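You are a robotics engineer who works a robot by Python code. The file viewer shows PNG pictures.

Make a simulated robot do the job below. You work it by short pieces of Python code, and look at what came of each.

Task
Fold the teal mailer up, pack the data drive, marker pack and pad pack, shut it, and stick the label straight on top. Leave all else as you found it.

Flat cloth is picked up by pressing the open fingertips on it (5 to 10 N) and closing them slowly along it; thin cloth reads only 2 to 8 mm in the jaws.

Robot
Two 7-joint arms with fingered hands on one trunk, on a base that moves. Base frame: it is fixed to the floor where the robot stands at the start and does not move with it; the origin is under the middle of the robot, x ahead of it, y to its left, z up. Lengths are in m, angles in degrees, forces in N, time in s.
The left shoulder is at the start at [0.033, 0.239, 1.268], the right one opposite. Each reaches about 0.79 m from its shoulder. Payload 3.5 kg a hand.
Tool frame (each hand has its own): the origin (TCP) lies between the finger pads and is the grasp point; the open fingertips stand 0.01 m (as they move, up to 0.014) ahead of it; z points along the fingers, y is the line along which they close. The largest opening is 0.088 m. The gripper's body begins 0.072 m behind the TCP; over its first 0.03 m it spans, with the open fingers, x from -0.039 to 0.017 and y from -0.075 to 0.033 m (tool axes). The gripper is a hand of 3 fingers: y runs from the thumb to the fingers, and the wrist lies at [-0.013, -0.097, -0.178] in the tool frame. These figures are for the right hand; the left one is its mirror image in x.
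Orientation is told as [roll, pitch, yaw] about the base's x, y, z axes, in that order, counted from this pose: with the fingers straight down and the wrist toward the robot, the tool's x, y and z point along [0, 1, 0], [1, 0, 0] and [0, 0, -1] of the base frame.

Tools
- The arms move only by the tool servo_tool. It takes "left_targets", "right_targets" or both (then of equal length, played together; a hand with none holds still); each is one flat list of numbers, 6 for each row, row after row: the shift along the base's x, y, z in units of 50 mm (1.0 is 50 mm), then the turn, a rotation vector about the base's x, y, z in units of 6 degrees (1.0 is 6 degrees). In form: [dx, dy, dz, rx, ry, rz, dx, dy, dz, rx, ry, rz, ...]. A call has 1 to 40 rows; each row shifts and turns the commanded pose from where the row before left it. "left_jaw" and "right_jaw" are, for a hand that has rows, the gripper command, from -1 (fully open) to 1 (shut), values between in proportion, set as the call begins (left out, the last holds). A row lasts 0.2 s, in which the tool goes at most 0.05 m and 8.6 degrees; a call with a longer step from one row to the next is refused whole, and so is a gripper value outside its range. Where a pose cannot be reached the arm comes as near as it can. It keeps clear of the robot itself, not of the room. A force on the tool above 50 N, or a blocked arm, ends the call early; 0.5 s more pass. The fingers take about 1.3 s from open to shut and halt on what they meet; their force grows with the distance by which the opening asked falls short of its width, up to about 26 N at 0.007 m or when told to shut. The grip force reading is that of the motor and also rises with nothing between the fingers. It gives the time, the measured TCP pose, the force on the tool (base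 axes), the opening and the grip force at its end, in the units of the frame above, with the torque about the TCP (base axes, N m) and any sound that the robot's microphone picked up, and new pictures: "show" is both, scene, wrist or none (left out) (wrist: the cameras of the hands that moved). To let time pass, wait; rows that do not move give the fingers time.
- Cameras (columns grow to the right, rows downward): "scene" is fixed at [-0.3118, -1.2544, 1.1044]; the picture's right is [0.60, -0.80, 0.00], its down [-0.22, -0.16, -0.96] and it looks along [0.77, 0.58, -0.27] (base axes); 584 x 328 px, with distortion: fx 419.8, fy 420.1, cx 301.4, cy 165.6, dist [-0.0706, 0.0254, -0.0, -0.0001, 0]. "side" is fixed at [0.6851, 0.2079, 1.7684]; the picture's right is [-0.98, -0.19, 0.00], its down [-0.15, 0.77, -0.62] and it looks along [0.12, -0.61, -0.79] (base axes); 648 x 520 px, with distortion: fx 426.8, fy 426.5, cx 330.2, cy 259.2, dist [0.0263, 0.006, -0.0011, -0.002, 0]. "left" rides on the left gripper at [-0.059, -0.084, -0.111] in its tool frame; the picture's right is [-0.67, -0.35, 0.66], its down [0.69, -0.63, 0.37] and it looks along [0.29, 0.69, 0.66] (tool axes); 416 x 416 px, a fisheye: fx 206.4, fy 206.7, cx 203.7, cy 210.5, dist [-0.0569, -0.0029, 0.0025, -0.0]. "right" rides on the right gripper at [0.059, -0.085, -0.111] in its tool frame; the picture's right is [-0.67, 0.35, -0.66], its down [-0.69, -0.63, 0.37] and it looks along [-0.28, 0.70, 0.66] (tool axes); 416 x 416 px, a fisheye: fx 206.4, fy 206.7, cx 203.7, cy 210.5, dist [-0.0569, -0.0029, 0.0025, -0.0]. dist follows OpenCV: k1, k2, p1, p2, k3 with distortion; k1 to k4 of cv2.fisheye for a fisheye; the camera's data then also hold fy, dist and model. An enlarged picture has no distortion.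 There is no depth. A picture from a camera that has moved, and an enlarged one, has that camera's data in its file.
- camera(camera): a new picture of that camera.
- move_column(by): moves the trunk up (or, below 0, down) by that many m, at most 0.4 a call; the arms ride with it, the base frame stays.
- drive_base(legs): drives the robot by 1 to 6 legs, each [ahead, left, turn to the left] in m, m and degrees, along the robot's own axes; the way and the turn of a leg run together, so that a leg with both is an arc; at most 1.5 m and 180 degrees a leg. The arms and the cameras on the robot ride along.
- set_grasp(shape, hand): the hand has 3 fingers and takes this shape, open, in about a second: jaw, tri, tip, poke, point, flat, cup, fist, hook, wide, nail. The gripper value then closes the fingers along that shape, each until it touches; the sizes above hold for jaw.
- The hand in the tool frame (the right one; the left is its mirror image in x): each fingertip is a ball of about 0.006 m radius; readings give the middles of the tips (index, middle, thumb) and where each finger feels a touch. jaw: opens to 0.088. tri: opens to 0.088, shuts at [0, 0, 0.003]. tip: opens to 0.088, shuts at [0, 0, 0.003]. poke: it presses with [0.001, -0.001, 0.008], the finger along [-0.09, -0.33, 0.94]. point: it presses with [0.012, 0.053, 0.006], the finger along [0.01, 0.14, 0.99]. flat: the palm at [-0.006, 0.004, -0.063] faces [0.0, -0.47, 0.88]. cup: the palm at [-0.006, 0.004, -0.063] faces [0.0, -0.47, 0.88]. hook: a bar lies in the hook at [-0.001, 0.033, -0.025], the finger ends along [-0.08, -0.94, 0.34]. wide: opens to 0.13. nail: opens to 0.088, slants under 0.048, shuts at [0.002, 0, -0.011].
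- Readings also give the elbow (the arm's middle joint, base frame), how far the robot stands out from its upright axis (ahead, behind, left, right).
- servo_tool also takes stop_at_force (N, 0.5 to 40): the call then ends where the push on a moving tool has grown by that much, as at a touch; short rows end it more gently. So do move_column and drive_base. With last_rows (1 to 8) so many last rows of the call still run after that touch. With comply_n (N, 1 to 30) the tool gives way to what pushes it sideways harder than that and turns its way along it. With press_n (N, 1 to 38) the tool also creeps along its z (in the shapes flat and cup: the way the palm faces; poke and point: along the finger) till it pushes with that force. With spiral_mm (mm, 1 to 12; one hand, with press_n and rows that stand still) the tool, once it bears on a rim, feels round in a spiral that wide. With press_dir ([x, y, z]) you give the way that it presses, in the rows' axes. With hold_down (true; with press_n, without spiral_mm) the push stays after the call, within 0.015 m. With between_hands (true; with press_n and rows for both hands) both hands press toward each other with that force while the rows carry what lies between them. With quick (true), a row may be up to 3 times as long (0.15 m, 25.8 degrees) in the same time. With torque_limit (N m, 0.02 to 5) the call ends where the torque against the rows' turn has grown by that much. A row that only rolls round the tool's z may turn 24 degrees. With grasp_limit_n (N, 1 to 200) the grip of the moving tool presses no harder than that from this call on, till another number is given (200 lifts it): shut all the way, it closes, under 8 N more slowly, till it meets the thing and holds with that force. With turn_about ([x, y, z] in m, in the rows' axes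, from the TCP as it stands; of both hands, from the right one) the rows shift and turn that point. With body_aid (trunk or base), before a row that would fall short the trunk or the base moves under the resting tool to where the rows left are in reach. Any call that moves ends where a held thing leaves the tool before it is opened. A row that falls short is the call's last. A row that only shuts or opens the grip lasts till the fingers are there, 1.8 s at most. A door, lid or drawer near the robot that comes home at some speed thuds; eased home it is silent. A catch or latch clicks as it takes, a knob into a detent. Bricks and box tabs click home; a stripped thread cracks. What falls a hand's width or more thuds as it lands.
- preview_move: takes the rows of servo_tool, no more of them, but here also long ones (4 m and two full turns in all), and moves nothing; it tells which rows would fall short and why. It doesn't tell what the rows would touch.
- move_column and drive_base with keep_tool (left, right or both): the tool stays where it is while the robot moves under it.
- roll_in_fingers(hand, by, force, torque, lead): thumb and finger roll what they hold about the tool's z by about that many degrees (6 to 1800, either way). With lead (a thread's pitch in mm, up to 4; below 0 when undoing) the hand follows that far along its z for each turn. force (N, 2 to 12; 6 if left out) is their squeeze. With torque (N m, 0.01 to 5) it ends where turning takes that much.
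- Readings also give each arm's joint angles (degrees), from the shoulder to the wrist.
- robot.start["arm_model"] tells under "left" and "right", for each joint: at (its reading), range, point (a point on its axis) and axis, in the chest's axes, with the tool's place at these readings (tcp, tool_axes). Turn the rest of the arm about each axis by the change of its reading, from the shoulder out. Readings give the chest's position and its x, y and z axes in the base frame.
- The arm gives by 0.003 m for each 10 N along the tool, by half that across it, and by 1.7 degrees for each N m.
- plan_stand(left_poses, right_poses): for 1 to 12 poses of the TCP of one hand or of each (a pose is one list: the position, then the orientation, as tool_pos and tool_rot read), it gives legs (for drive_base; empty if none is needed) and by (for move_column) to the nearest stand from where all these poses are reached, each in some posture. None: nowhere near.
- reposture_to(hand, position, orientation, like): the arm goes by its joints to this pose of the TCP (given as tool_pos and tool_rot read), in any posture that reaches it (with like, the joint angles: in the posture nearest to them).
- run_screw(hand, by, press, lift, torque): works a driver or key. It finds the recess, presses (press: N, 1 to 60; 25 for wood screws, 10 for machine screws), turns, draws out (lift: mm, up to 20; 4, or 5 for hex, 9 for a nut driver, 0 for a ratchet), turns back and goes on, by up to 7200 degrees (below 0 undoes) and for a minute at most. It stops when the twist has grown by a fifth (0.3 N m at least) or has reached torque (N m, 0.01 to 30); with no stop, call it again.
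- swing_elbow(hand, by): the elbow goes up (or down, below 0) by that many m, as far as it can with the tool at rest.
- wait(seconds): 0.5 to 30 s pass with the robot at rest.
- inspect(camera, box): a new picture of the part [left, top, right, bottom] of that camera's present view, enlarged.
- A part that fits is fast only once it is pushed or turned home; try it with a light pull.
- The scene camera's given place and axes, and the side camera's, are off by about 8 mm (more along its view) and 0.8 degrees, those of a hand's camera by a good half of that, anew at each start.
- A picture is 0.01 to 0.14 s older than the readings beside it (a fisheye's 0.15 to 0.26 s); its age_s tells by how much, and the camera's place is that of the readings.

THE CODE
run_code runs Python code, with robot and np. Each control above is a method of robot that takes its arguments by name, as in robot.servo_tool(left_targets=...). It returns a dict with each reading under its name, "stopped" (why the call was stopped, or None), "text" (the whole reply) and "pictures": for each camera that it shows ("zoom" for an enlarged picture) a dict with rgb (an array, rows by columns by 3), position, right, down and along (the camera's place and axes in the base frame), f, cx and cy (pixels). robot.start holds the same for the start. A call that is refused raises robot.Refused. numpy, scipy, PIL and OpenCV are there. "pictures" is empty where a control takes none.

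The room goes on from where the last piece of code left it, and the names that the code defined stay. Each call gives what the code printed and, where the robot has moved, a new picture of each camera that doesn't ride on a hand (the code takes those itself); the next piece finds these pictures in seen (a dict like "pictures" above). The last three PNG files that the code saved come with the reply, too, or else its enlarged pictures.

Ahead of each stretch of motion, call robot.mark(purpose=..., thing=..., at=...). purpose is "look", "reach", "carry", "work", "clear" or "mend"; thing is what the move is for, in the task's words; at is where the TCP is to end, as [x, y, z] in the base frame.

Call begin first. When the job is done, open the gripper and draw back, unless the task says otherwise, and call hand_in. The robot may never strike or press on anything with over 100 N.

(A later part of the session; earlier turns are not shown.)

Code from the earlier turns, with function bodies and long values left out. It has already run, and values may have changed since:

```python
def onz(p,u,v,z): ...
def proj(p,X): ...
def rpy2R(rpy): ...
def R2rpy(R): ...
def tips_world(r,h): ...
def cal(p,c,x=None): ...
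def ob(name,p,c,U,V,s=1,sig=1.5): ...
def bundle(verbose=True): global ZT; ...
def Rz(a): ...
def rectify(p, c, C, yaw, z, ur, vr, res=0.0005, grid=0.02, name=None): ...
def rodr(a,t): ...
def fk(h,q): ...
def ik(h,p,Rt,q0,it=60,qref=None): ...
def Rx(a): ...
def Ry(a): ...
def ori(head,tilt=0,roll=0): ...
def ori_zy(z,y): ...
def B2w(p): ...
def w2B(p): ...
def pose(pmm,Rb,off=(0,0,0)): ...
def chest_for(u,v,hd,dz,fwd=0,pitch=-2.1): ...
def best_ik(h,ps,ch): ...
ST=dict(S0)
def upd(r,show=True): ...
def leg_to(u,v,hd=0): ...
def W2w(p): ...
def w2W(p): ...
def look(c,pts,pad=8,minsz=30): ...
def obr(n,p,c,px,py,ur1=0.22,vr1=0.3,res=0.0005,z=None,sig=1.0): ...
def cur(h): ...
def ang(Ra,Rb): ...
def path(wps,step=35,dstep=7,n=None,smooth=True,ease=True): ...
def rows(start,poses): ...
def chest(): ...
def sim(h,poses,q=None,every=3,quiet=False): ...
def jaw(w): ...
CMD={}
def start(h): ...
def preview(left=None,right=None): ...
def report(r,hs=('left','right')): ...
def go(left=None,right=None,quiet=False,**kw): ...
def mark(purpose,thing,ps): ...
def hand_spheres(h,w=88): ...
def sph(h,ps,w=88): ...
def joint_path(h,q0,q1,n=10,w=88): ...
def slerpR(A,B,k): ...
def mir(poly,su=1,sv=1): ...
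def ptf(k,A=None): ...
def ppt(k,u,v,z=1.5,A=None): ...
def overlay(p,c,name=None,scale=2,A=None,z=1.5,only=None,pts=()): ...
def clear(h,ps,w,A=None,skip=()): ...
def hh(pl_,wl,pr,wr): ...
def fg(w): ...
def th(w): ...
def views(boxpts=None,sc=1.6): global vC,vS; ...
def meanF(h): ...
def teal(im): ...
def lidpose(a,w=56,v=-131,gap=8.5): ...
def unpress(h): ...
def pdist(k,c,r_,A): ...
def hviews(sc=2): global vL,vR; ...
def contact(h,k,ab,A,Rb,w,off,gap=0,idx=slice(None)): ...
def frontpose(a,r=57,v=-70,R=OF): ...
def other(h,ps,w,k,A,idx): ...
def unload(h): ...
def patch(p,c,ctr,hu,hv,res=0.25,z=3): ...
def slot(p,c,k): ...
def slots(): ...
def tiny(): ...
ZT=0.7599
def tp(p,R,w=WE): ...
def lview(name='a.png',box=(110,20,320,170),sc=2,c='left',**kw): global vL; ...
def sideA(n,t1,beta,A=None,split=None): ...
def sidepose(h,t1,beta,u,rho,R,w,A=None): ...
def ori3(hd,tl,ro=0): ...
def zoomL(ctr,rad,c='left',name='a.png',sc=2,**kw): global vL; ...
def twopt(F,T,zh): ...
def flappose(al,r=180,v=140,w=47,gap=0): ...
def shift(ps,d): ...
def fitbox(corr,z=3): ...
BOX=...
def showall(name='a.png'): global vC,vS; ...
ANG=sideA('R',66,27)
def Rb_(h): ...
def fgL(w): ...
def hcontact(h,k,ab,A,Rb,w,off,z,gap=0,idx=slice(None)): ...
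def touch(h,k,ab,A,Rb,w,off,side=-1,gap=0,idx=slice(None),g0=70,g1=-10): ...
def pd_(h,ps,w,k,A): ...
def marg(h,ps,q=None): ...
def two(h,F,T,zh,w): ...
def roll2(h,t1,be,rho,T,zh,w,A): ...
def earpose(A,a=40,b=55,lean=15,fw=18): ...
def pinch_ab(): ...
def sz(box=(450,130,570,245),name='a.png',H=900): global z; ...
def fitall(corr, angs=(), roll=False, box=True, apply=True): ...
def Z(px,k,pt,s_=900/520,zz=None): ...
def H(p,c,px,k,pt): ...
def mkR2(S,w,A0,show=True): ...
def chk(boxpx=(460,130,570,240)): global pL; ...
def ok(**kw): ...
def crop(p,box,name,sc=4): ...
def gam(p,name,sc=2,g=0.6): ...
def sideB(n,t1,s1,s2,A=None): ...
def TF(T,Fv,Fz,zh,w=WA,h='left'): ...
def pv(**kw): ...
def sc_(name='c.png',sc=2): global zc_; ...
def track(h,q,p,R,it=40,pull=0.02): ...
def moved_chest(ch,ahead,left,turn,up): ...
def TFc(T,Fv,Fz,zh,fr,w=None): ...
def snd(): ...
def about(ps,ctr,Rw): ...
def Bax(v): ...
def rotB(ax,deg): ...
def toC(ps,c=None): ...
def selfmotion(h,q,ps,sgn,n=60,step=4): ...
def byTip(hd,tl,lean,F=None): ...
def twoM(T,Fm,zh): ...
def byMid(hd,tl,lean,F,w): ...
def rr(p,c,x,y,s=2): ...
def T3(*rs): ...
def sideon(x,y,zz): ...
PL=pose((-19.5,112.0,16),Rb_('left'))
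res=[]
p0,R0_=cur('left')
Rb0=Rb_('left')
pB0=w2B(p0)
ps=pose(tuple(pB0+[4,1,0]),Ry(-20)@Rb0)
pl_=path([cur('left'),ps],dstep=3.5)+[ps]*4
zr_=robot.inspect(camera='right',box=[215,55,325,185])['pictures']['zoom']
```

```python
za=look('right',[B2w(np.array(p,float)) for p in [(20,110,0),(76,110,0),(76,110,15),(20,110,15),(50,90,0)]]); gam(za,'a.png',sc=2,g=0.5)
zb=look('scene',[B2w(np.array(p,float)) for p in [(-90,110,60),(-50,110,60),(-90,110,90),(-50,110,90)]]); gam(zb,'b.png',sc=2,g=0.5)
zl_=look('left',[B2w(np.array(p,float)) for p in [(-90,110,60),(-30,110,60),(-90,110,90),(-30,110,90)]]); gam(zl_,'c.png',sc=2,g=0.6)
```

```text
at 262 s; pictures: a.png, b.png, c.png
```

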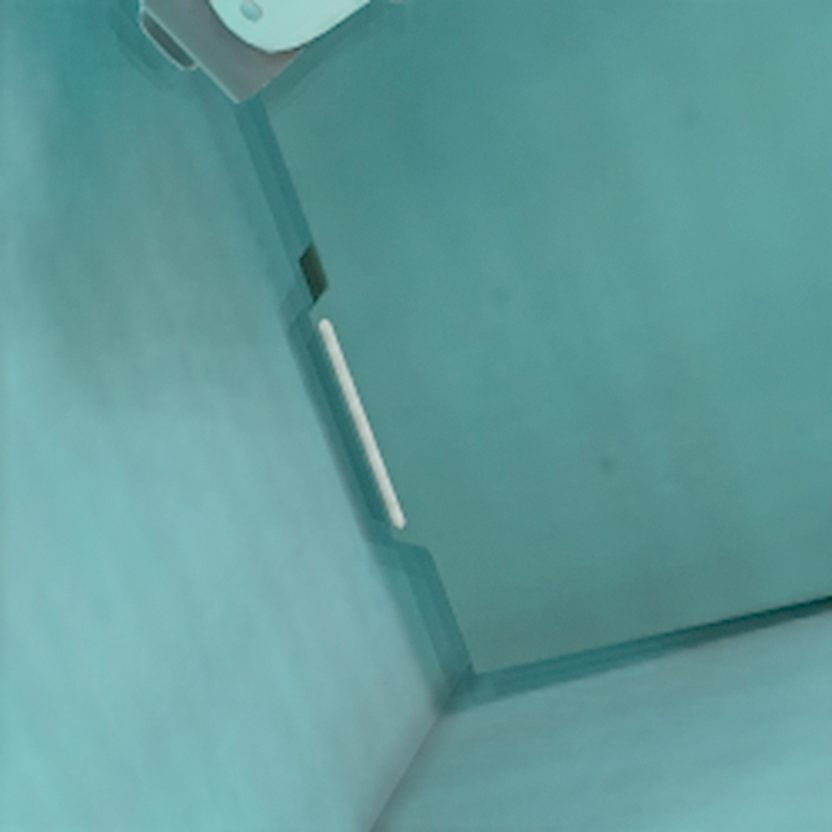

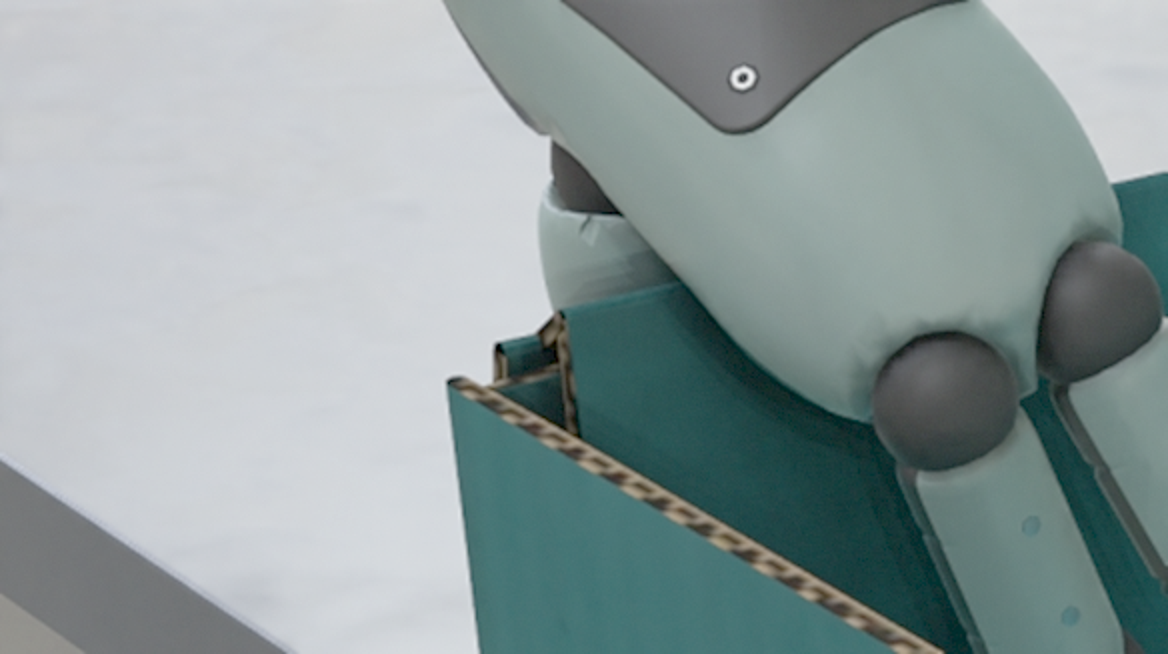

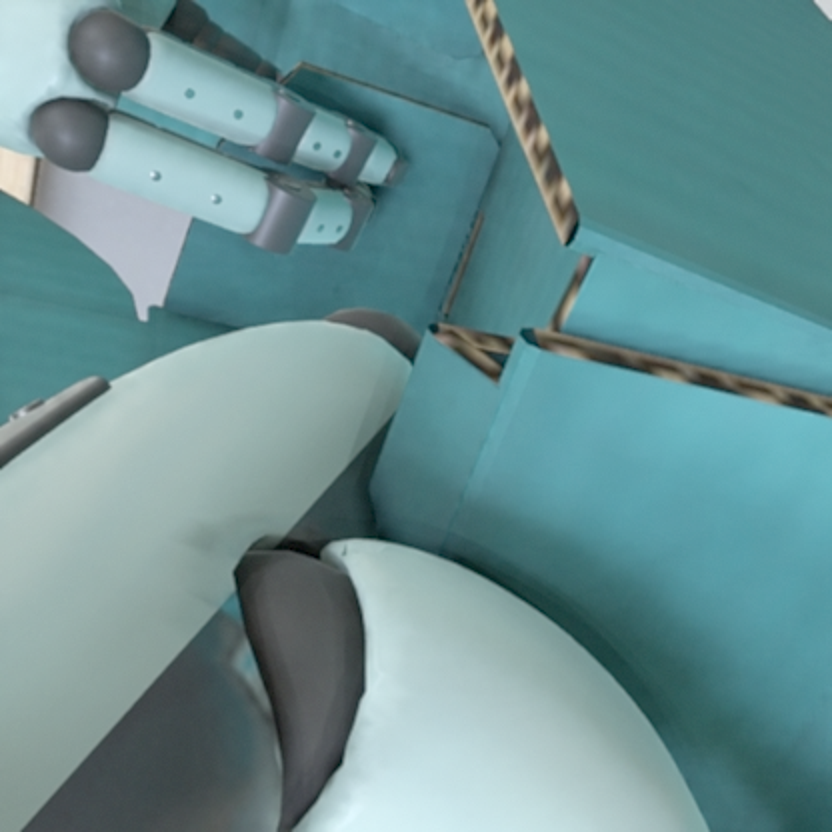

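```python
zb=look('scene',[B2w(np.array(p,float)) for p in [(15,110,0),(76,110,0),(76,110,12),(15,110,12)]],pad=4); gam(zb,'b.png',sc=2,g=0.5)
zs_=look('side',[B2w(np.array(p,float)) for p in [(-80,110,0),(80,110,0),(80,110,80),(-80,110,80)]],pad=4); gam(zs_,'c.png',sc=1,g=0.6)
def onB(rs,ax,val):
    o,d=rs; o=w2B(o); d=d@Rz(BOX['yaw']); return (o+d*(val-o[ax])/d[ax]).round(1)
print('cam',w2B(za['position']).round(0))
print('slot far top edge',onB(rr(za,'right',328,283),2,3),'slot near edge',onB(rr(za,'right',299,262),2,3), onB(rr(za,'right',313,243),2,3))
for nm,px in dict(bead0=(325,322),bead1=(400,525),corner=(473,672),edge=(260,95)).items():
    print(nm,[onB(rr(za,'right',*px),1,v).tolist() for v in (104,107,110)])
```

```text
cam [ -65. -180.  142.]
slot far top edge [ 29.6 116.3   3. ] slot near edge [ 25.1 112.    3. ] [ 25.  116.3   3. ]
bead0 [[29.2, 104.0, 7.3], [30.2, 107.0, 5.8], [31.3, 110.0, 4.3]]
bead1 [[52.5, 104.0, 7.1], [53.8, 107.0, 5.6], [55.1, 110.0, 4.1]]
corner [[70.9, 104.0, 8.8], [72.4, 107.0, 7.4], [73.9, 110.0, 5.9]]
edge [[5.5, 104.0, 9.3], [6.3, 107.0, 7.9], [7.1, 110.0, 6.4]]
at 262 s; pictures: b.png, c.png
```

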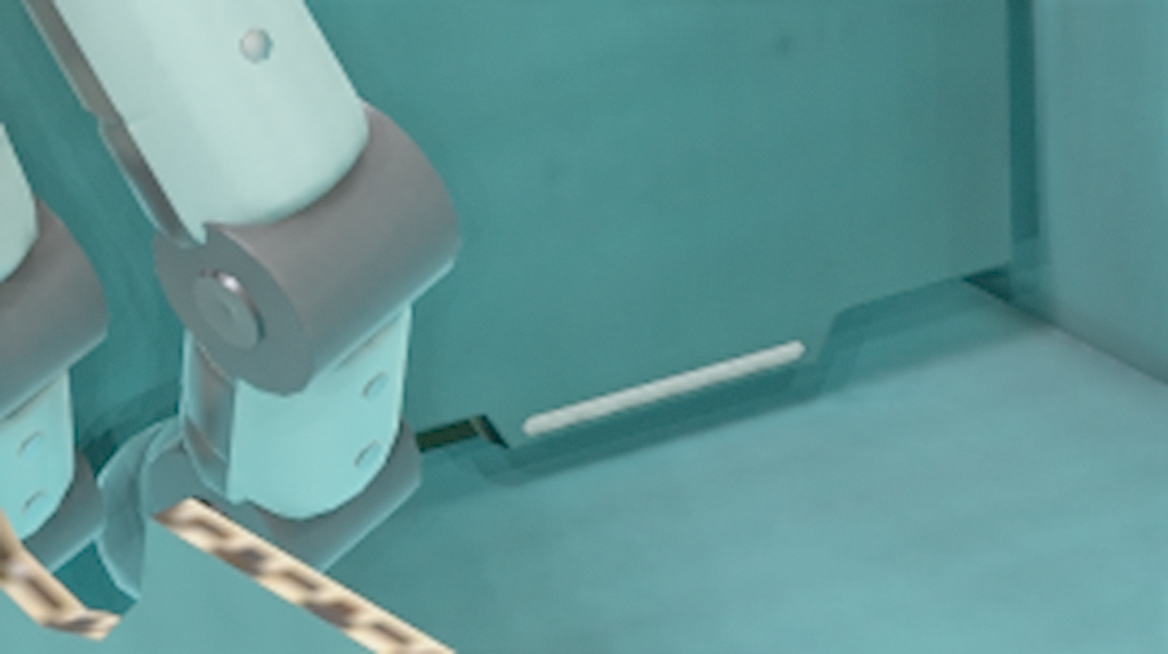

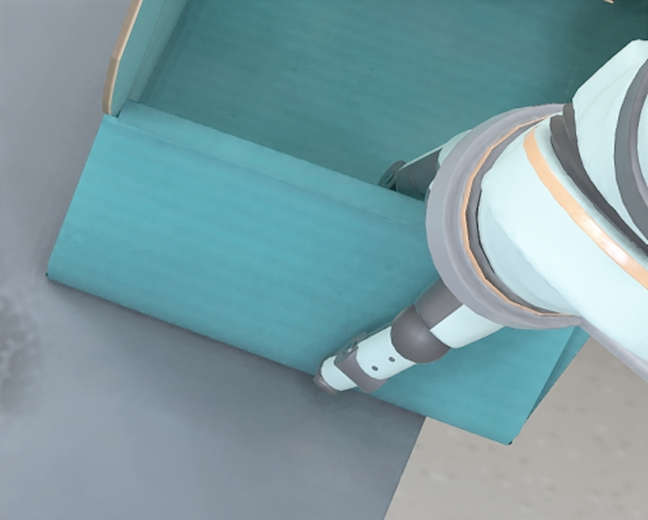

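```python
Rb1=Ry(-20)@ori(-89)
ps=pose((-20,114.5,21),Rb1)
unpress('left')
mid=pose((-20,110,19),Rb1)
pl_=path([start('left'),mid,ps],step=6)+[ps]*4
print(len(pl_),ok(left=pl_))
mark('work','press the left inner wall out against the ears',ps)
r=go(left=pl_,left_jaw=1,grasp_limit_n=10); print(snd())
za=look('right',[B2w(np.array(p,float)) for p in [(-85,110,0),(80,110,0),(80,110,85),(-85,110,85)]],pad=4); gam(za,'a.png',sc=2,g=0.55)
zb=look('scene',[B2w(np.array(p,float)) for p in [(-90,110,0),(80,110,0),(80,110,85),(-90,110,85)]],pad=4); gam(zb,'b.png',sc=2,g=0.5)
```

```text
10 True
t 264.1 stopped None
left B [-19.  115.7  19.5] z [ 0.35  0.01 -0.94] y [ 0.02 -1.   -0.  ] F_B [ 0.6 -8.3 -0.1] w 0.0141 grip 9.9 q [  72.   48. -122.   95.  124.   12.  -82.]
    tips [[-23.3, 104.4, 13.1], [-9.8, 101.8, 20.5], [-19.6, 125.8, 18.6]]
right B [  20.5 -113.7   35.7] z [ 0.26 -0.17 -0.95] y [-0.01  0.98 -0.18] F_B [-0.7  5.1 17.5] w 0.0001 grip 25.9 q [ 37.  28. -50.  83.  73. -68. -34.]
    tips [[17.1, -112.3, 31.8], [28.2, -111.1, 35.1], [21.0, -120.8, 34.7]]
   | left_mean force: [-2.05, -6.55, -0.34]
   | left_touch: [[-0.0058, 0.0082, 0.0047], -, [-0.0011, -0.0047, 0.0016]]
   | right_mean force: [2.04, 5.41, 16.74]
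   | right_touch: [[0.005, -0.0001, 0.003], [-0.0046, -0.0007, 0.005], [0.0004, -0.0041, 0.0011]]
   | left joints allow a turn about the tool's z of: [270.0, -330.0]
[]
at 264 s; pictures: scene, side, a.png, b.png
```

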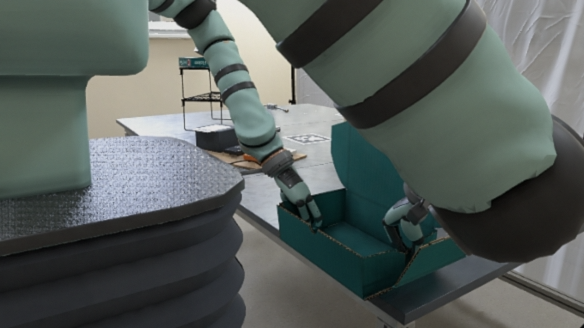

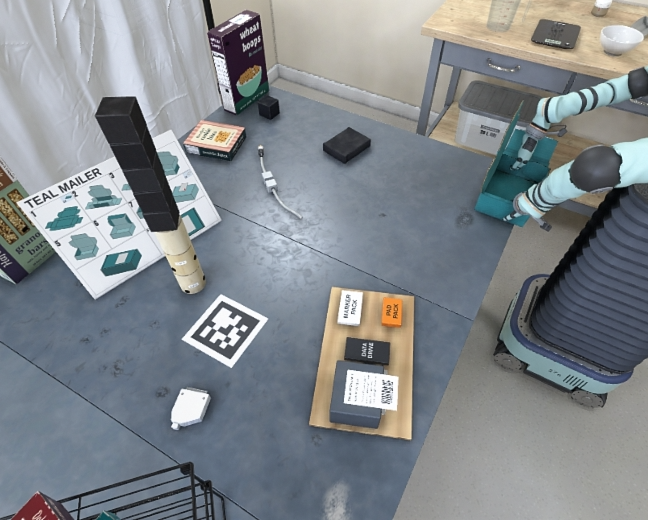

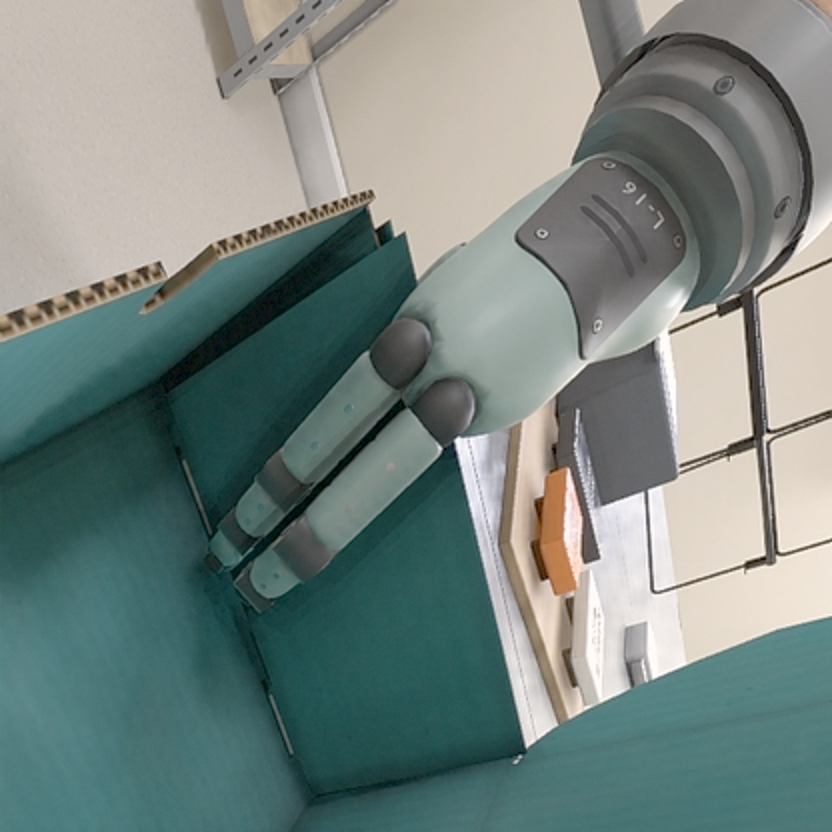

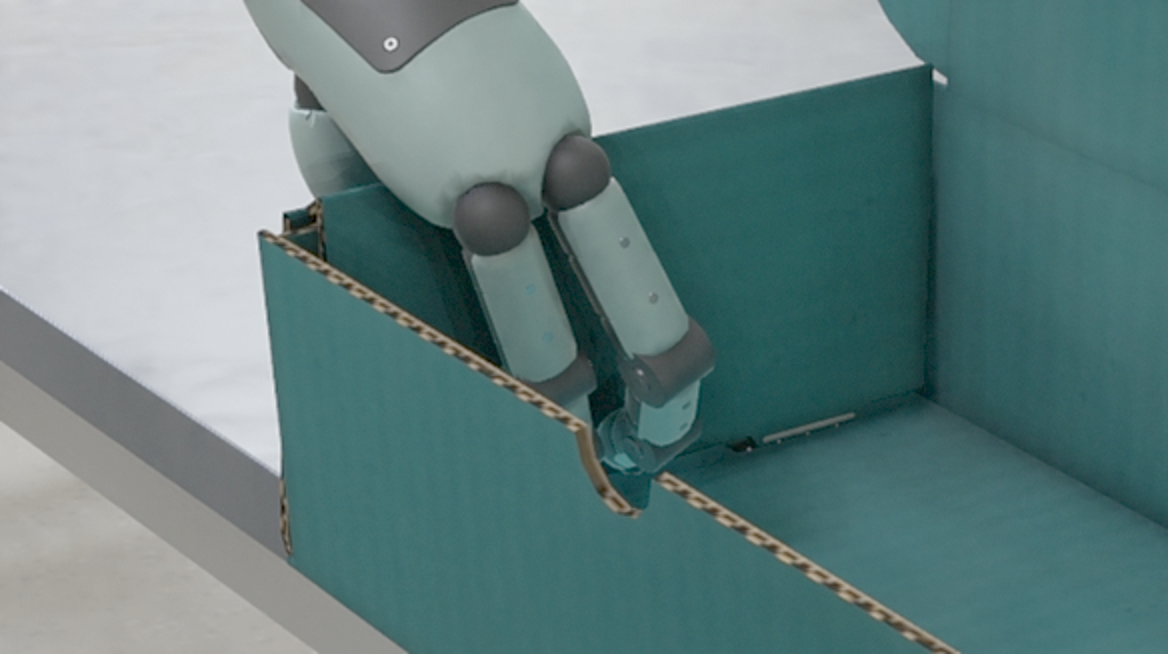

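```python
def rotabout(ps,cB,Rrel):
    c=B2w(np.array(cB,float)); Rw=Rz(BOX['yaw'])@Rrel@Rz(-BOX['yaw']); return (c+Rw@(ps[0]-c),Rw@ps[1])
c0=cur('left')
p1=rotabout(c0,(-45,114,70),Ry(-11))
pl_=[c0]*2+path([c0,p1],dstep=2.5)+[p1]*5
print(w2B(p1[0]).round(1),ok(left=pl_),clear('left',shift(p1,(0,0,-8)),14,skip=('outL','spL','inL','bearL','fearL')))
mark('work','press the left wall top down until its tabs click',shift(p1,(0,0,-8)))
r=go(left=pl_,press_n=32,press_dir=[0,0,-1]); print(snd())
za=look('right',[B2w(np.array(p,float)) for p in [(-85,110,0),(80,110,0),(80,110,85),(-85,110,85)]],pad=4); gam(za,'a.png',sc=2,g=0.55)
zb=look('scene',[B2w(np.array(p,float)) for p in [(-90,110,0),(80,110,0),(80,110,85),(-90,110,85)]],pad=4); gam(zb,'b.png',sc=2,g=0.5)
```

```text
[ -9.8 115.7  25.4] True {'base': (3, 12), 'table': (6, 12), 'front': (20, 36)}
t 267.1 stopped None
left B [-15.  114.5  16.9] z [ 0.49  0.02 -0.87] y [ 0.02 -1.   -0.01] F_B [-8.7 -8.4 31.5] w 0.0145 grip 9.8 q [  72.   45. -126.   96.  124.   26.  -94.]
    tips [[-19.3, 107.6, 12.3], [-6.1, 100.6, 19.2], [-15.9, 125.5, 14.9]]
right B [  19.8 -113.5   35.6] z [ 0.26 -0.17 -0.95] y [-0.01  0.98 -0.18] F_B [ 4.2  8.  17.2] w 0.0001 grip 25.5 q [ 37.  28. -50.  82.  73. -67. -35.]
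    tips [[16.5, -112.1, 31.7], [27.5, -110.9, 35.0], [20.3, -120.6, 34.6]]
   | left_mean force: [-11.73, -6.01, 31.82]
   | left_touch: [[-0.0071, 0.0057, 0.0073], -, [-0.0026, -0.0074, 0.0009]]
   | right_mean force: [7.0, 6.93, 17.39]
   | right_touch: [[0.0059, 0.0001, 0.004], [-0.0064, 0.0001, 0.0047], [-0.0003, -0.0039, 0.0026]]
   | left joints allow a turn about the tool's z of: [280.0, -310.0]
[]
at 267 s; pictures: scene, side, a.png, b.png
```

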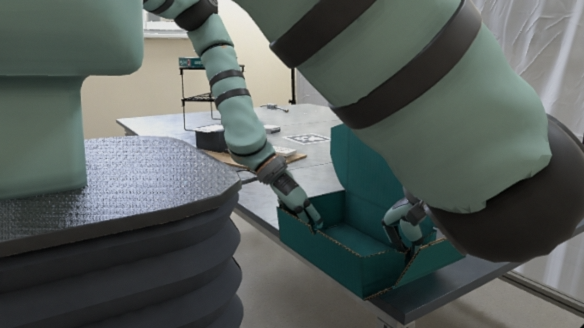

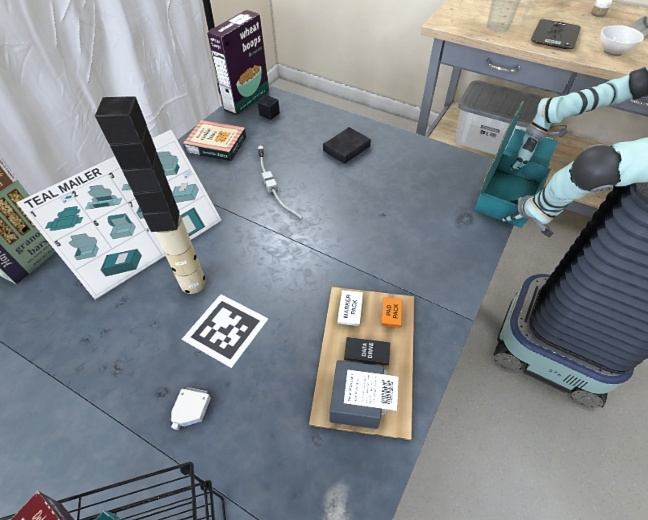

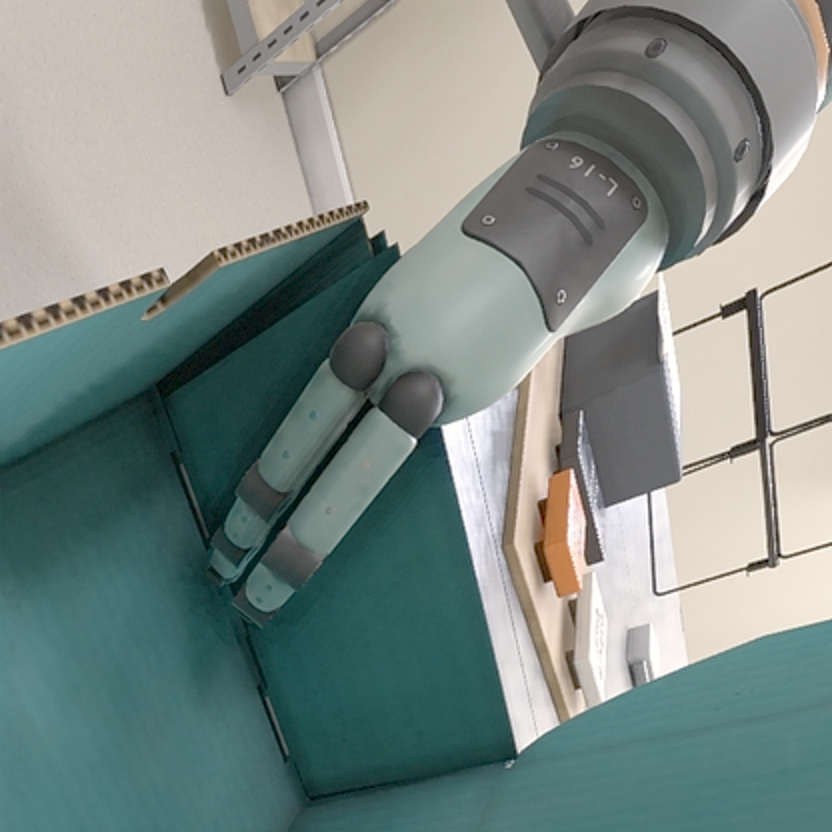

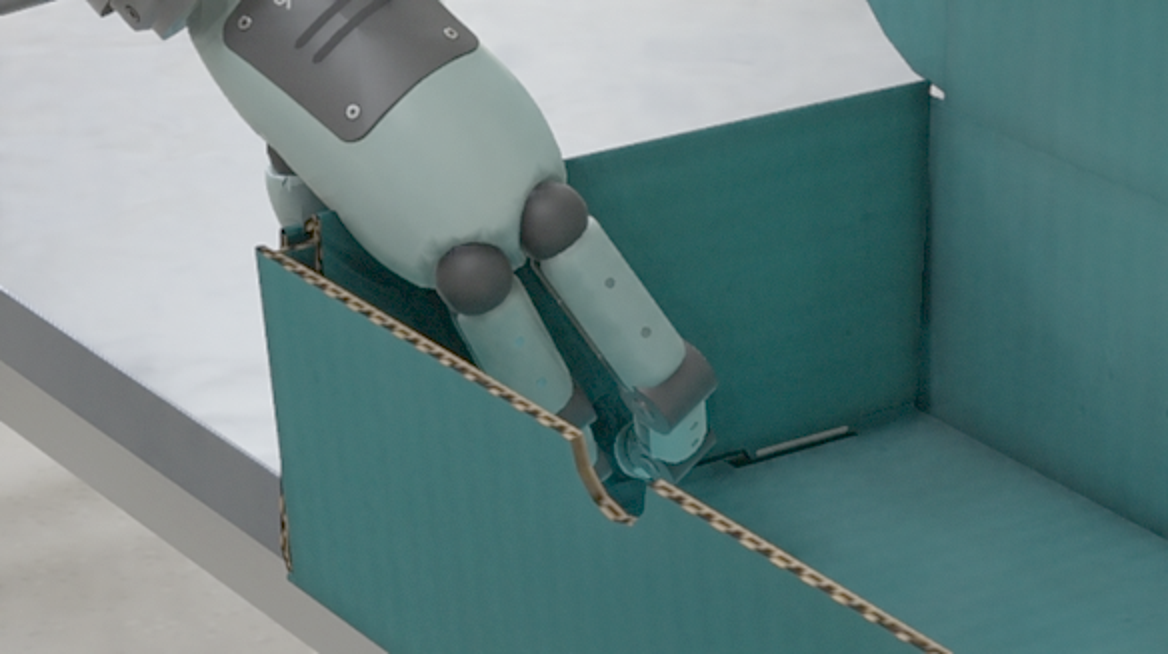

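```python
za=look('right',[B2w(np.array(p,float)) for p in [(20,110,0),(76,110,0),(76,110,15),(20,110,15),(50,90,0)]]); gam(za,'a.png',sc=2,g=0.5)
zb=look('scene',[B2w(np.array(p,float)) for p in [(-90,110,60),(-50,110,60),(-90,110,90),(-50,110,90)]]); gam(zb,'b.png',sc=2,g=0.5)
zl_=look('left',[B2w(np.array(p,float)) for p in [(-90,110,60),(-30,110,60),(-90,110,90),(-30,110,90)]]); gam(zl_,'c.png',sc=2,g=0.6)
print(ST['text'])
```

```text
t: 267.1
left_tool_pos: [0.3103, -0.8179, 0.7768]
left_tool_rot: [29.4, 0.4, -107.3]
left_force: [-10.9, -5.2, 31.5]
left_mean force: [-11.73, -6.01, 31.82]
left_ft_torque: [0.71, 1.01, 0.31]
left_width: 0.0145
left_gripper_force: 9.8
left_shape: jaw
left_fingertips: [[-0.0061, 0.0069, 0.0018], [0.0087, 0.0141, 0.0021], [-0.0016, -0.011, 0.0015]]
left_touch: [[-0.0071, 0.0057, 0.0073], -, [-0.0026, -0.0074, 0.0009]]
left_joint angles: [72.3, 45.4, -126.1, 96.3, 123.7, 26.3, -94.3]
left_elbow: [0.2798, -0.5603, 1.1852]
right_tool_pos: [0.2703, -1.0451, 0.7955]
right_tool_rot: [-15.1, 10.5, 71.7]
right_force: [6.5, 6.2, 17.2]
right_mean force: [7.0, 6.93, 17.39]
right_still pressing with: 18
right_ft_torque: [0.1, -0.06, -0.07]
right_width: 0.0001
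right_gripper_force: 25.5
right_shape: jaw
right_fingertips: [[0.0042, 0.0021, 0.0026], [-0.0074, 0.0026, 0.0021], [0.0002, -0.0068, 0.0023]]
right_touch: [[0.0059, 0.0001, 0.004], [-0.0064, 0.0001, 0.0047], [-0.0003, -0.0039, 0.0026]]
right_joint angles: [37.1, 27.5, -50.3, 82.3, 73.2, -67.1, -34.9]
right_elbow: [-0.035, -1.2083, 1.0321]
left joints allow a turn about the tool's z of: [280.0, -310.0]
trunk travel left (down, up): [-0.322, 0.133]
robot x, y, heading: [-0.1301, -0.8161, -19.8]
stands out: [0.476, 0.23, 0.459, 0.415]
chest position: [-0.151, -0.8145, 1.2471]
chest axes: [[0.9404, -0.337, -0.0452], [0.3374, 0.9414, 0.0007], [0.0423, -0.016, 0.999]]
at 267 s; pictures: a.png, b.png, c.png
```

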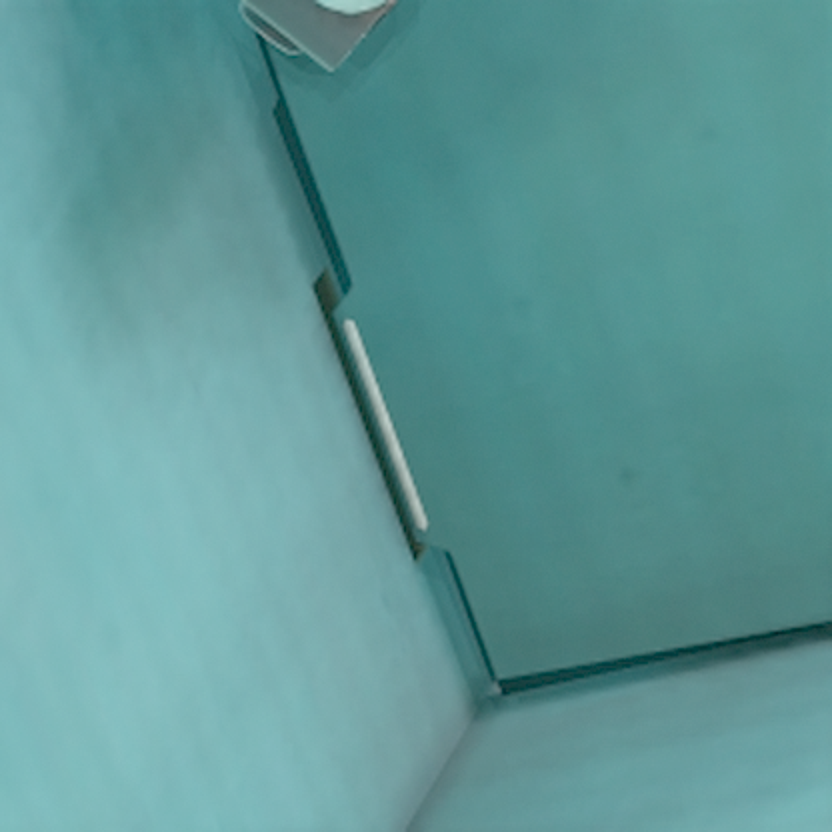

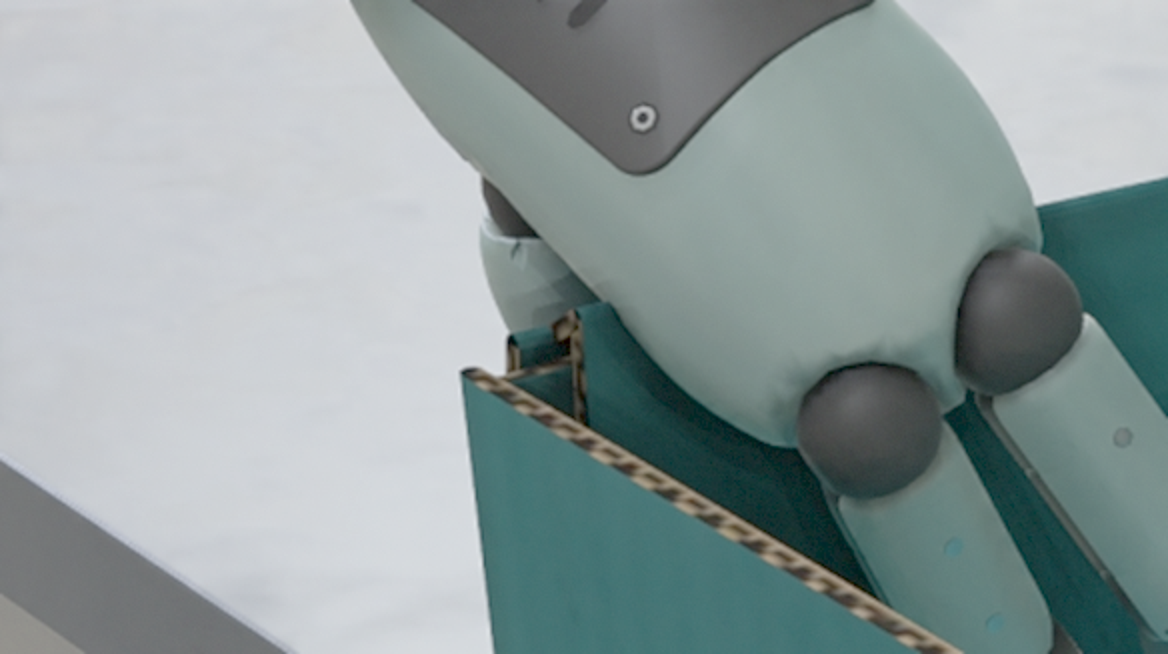

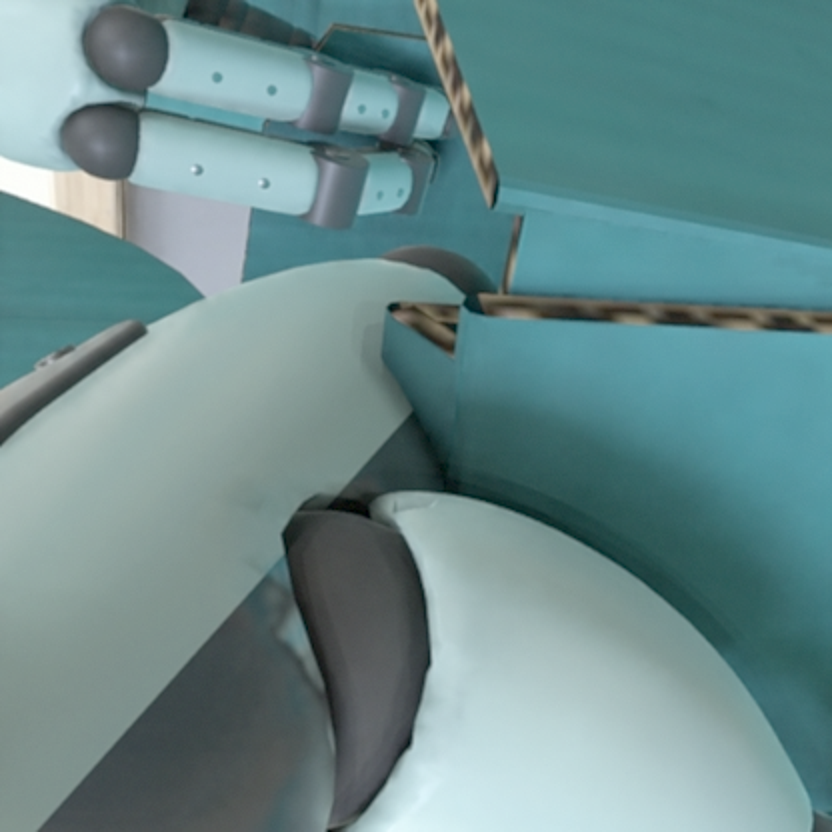

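```python
c0=cur('left')
p1=shift(c0,(1,-2.5,0))
pl_=[c0]+path([c0,p1],n=4)+[p1]*4
mark('work','press the left wall top down until its tabs click',shift(p1,(0,0,-4)))
r=go(left=pl_,press_n=38,press_dir=[0,0,-1],grasp_limit_n=3); print(snd(),ST['left_ft_torque'])
za=look('right',[B2w(np.array(p,float)) for p in [(20,110,0),(76,110,0),(76,110,15),(20,110,15),(50,90,0)]]); gam(za,'a.png',sc=2,g=0.5)
zb=look('scene',[B2w(np.array(p,float)) for p in [(-90,110,60),(-50,110,60),(-90,110,90),(-50,110,90)]]); gam(zb,'b.png',sc=2,g=0.5)
```

```text
t 269.1 stopped None
left B [-15.  111.9  15.2] z [ 0.49  0.02 -0.87] y [ 0.02 -1.   -0.01] F_B [-9.1 -8.1 37.7] w 0.0159 grip 3.1 q [  72.   45. -126.   96.  124.   26.  -94.]
    tips [[-18.2, 106.7, 10.1], [-5.2, 95.8, 16.4], [-14.4, 126.3, 12.7]]
right B [  19.7 -113.6   35.7] z [ 0.26 -0.17 -0.95] y [-0.01  0.98 -0.18] F_B [ 4.7  9.2 17. ] w 0.0001 grip 26.0 q [ 37.  28. -50.  82.  73. -67. -35.]
    tips [[16.3, -112.2, 31.8], [27.3, -111.0, 35.1], [20.1, -120.7, 34.7]]
   | left_mean force: [-10.66, -4.71, 36.75]
   | left_touch: [[-0.0072, 0.0038, 0.0063], -, [-0.0006, -0.0098, 0.0026]]
   | right_mean force: [7.03, 6.54, 16.92]
   | right_touch: [[0.0052, 0.0005, 0.0036], [-0.0058, 0.0004, 0.0052], [-0.0001, -0.0046, 0.0012]]
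   | left joints allow a turn about the tool's z of: [280.0, -310.0]
[] [0.66, 0.98, 0.26]
at 269 s; pictures: scene, side, a.png, b.png
```

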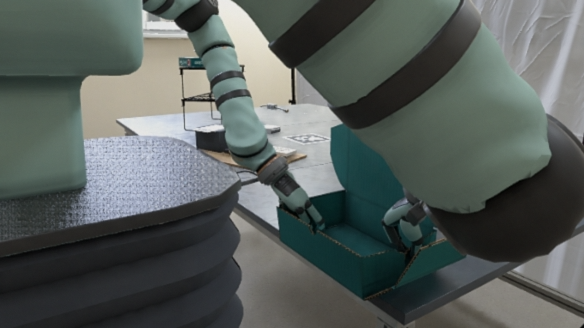

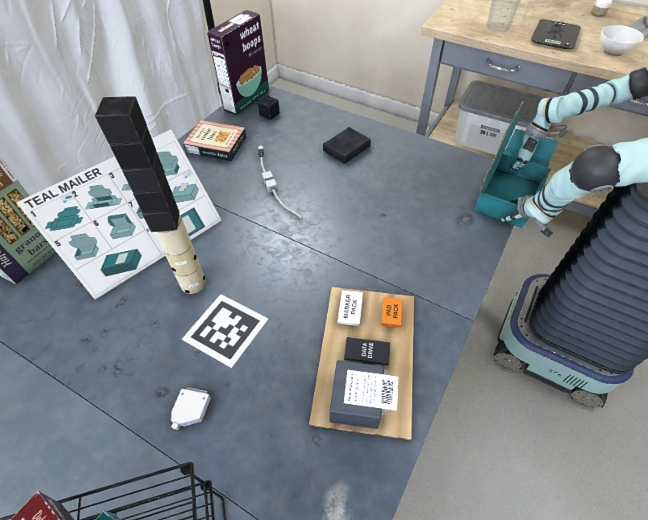

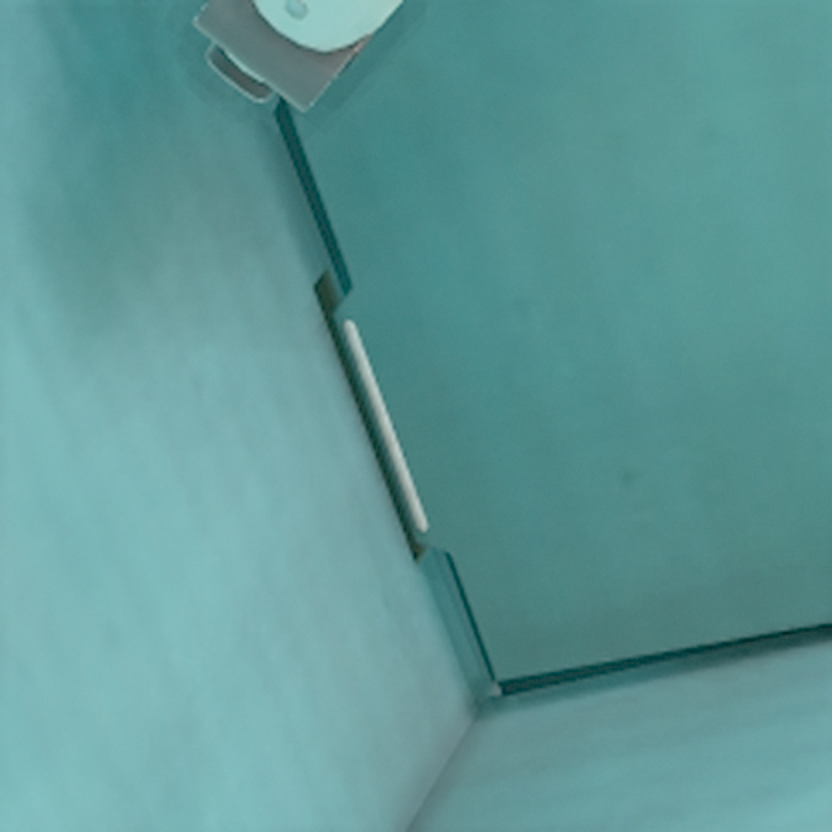

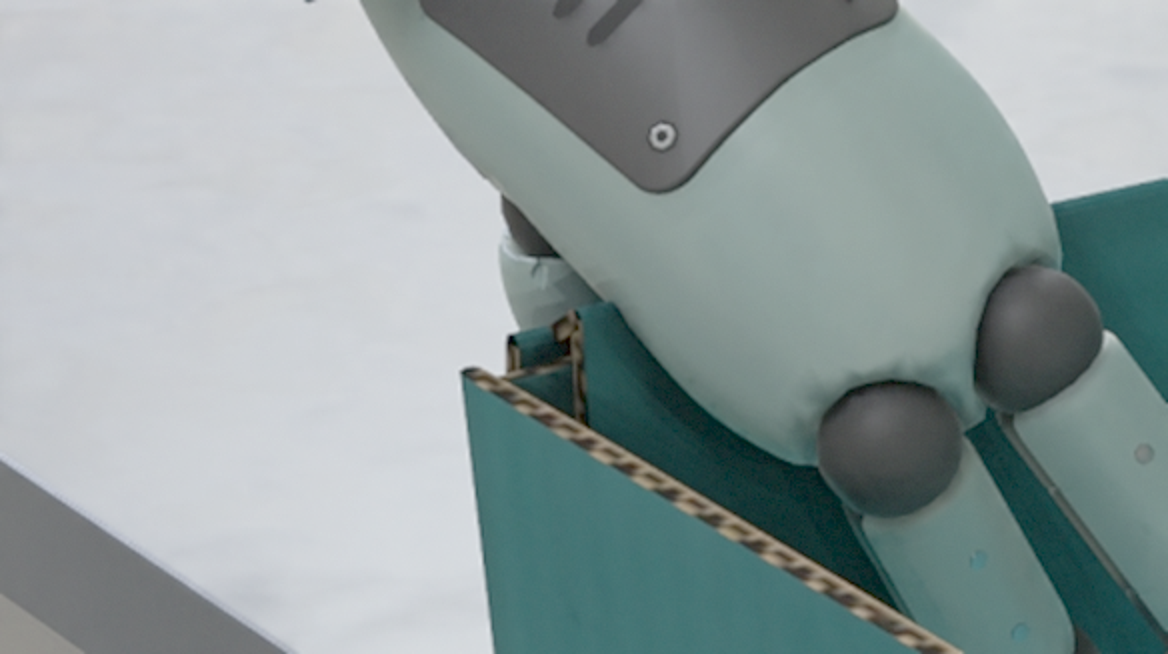

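```python
pts=[B2w(np.array(p,float)) for p in [(24,112,0),(62,112,0),(62,112,10),(24,112,10)]]
za=look('right',pts,pad=4); gam(za,'a.png',sc=2,g=0.45)
zb=look('scene',pts,pad=2); gam(zb,'b.png',sc=2,g=0.45)
pts=[B2w(np.array(p,float)) for p in [(-62,112,0),(-24,112,0),(-62,112,10),(-24,112,10)]]
zf=look('right',pts,pad=4); gam(zf,'c.png',sc=2,g=0.4)
```

```text
at 269 s; pictures: a.png, b.png, c.png
```

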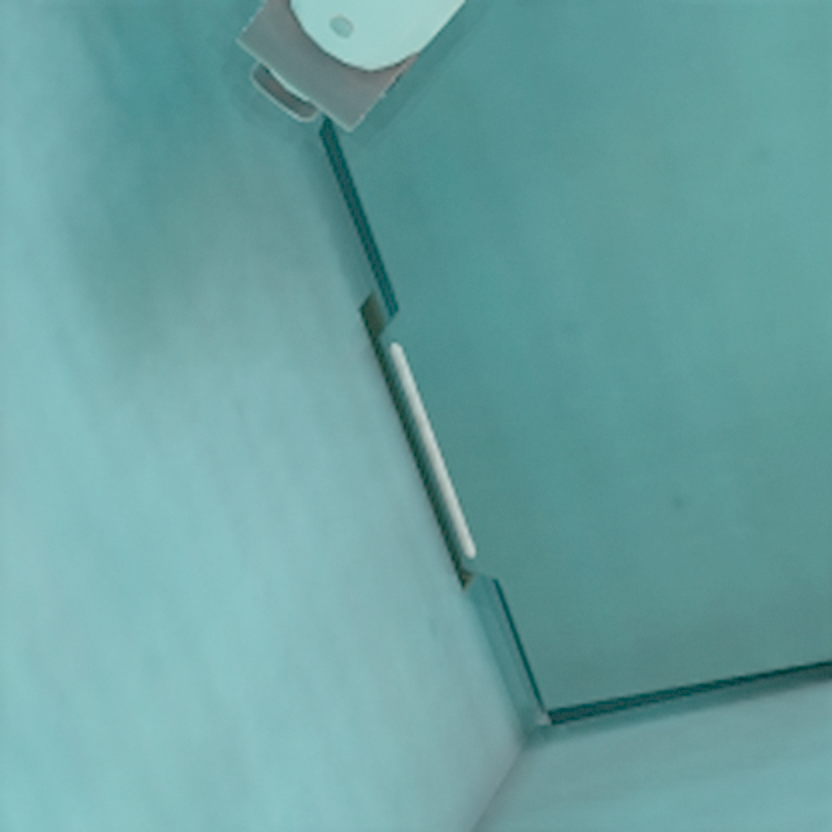

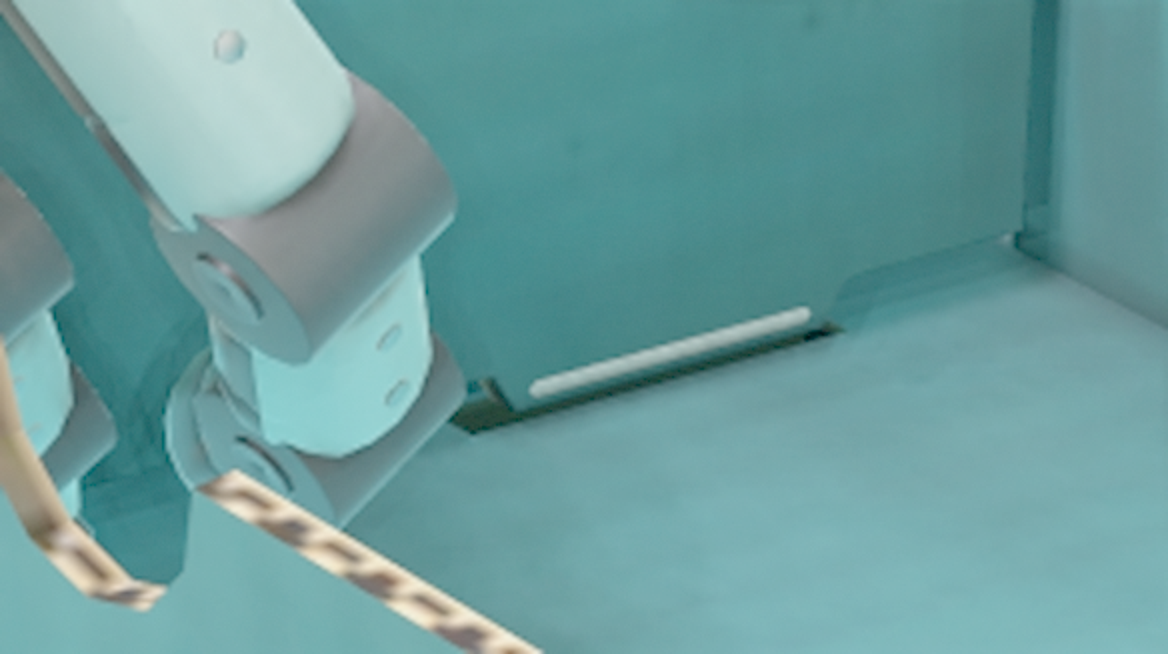

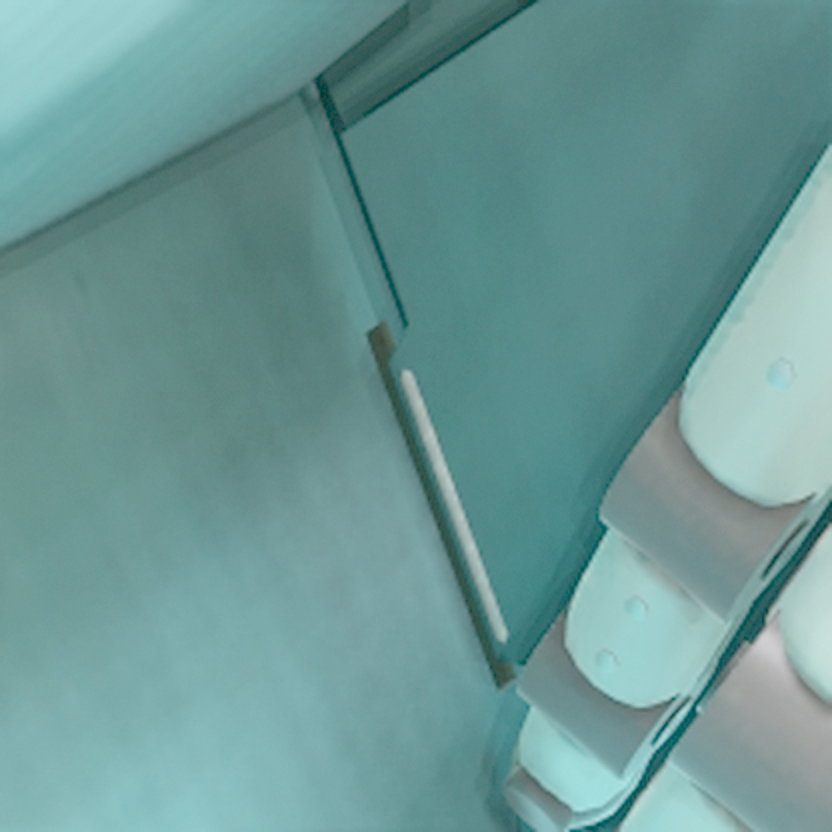

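```python
F={'slot near front':((359,307),(472,435)),'slot near rear':((466,590),(846,331)),'bead0':((396,347),(537,390)),'bead1':((471,552),(803,314)),'tab tip front':((379,338),(517,411)),'tab root front':((399,312),(493,377)),'tab root rear':((497,579),(853,277)),'wall corner':((550,710),(1023,230))}
for k,(a,b) in F.items(): print(k,T3(rr(za,'right',*a),rr(zb,'scene',*b)))
```

```text
slot near front (array([ 25.9, 105.8,   5.5]), np.float64(1.6))
slot near rear (array([ 56.6, 104. ,   6.4]), np.float64(1.6))
bead0 (array([ 30.4, 104.5,   8.2]), np.float64(1.6))
bead1 (array([ 52.7, 103.8,   8.5]), np.float64(1.5))
tab tip front (array([ 29.3, 105.3,   6.6]), np.float64(1.5))
tab root front (array([ 27.5, 105.6,   9.4]), np.float64(1.5))
tab root rear (array([ 55.1, 101.6,  11.3]), np.float64(1.3))
wall corner (array([ 70.8, 102.3,  11.1]), np.float64(1.6))
at 269 s; pictures: none, as the robot has not moved
```

```python
def Cm(R): return R@np.diag([0.15e-3,0.15e-3,0.3e-3])@R.T
def cmdpose(h):
    p,R=cur(h); F=np.array(ST[h+'_force'],float); return (p-Cm(R)@F,R)
def withF(ps,FB):
    """commanded pose that leaves the tool at ps under the force FB (box axes) on it"""
    return (ps[0]-Cm(ps[1])@(Rz(BOX['yaw'])@np.array(FB,float)),ps[1])
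CMD['left']=cmdpose('left'); CMD['right']=cmdpose('right')
L1=withF(shift(cur('left'),(0,3,2)),(0,-1,5)); L2=shift(L1,(48,0,0))
R1=withF(cur('right'),(0,1,12)); R2=shift(R1,(48,0,0))
pl_=path([start('left'),L1],n=3)+[L1]+path([L1,L2],n=7)
pr_=path([start('right'),R1],n=3)+[R1]+path([R1,R2],n=7)
print(ok(left=pl_,right=pr_))
```

```text
True
at 269 s; pictures: scene, side
```

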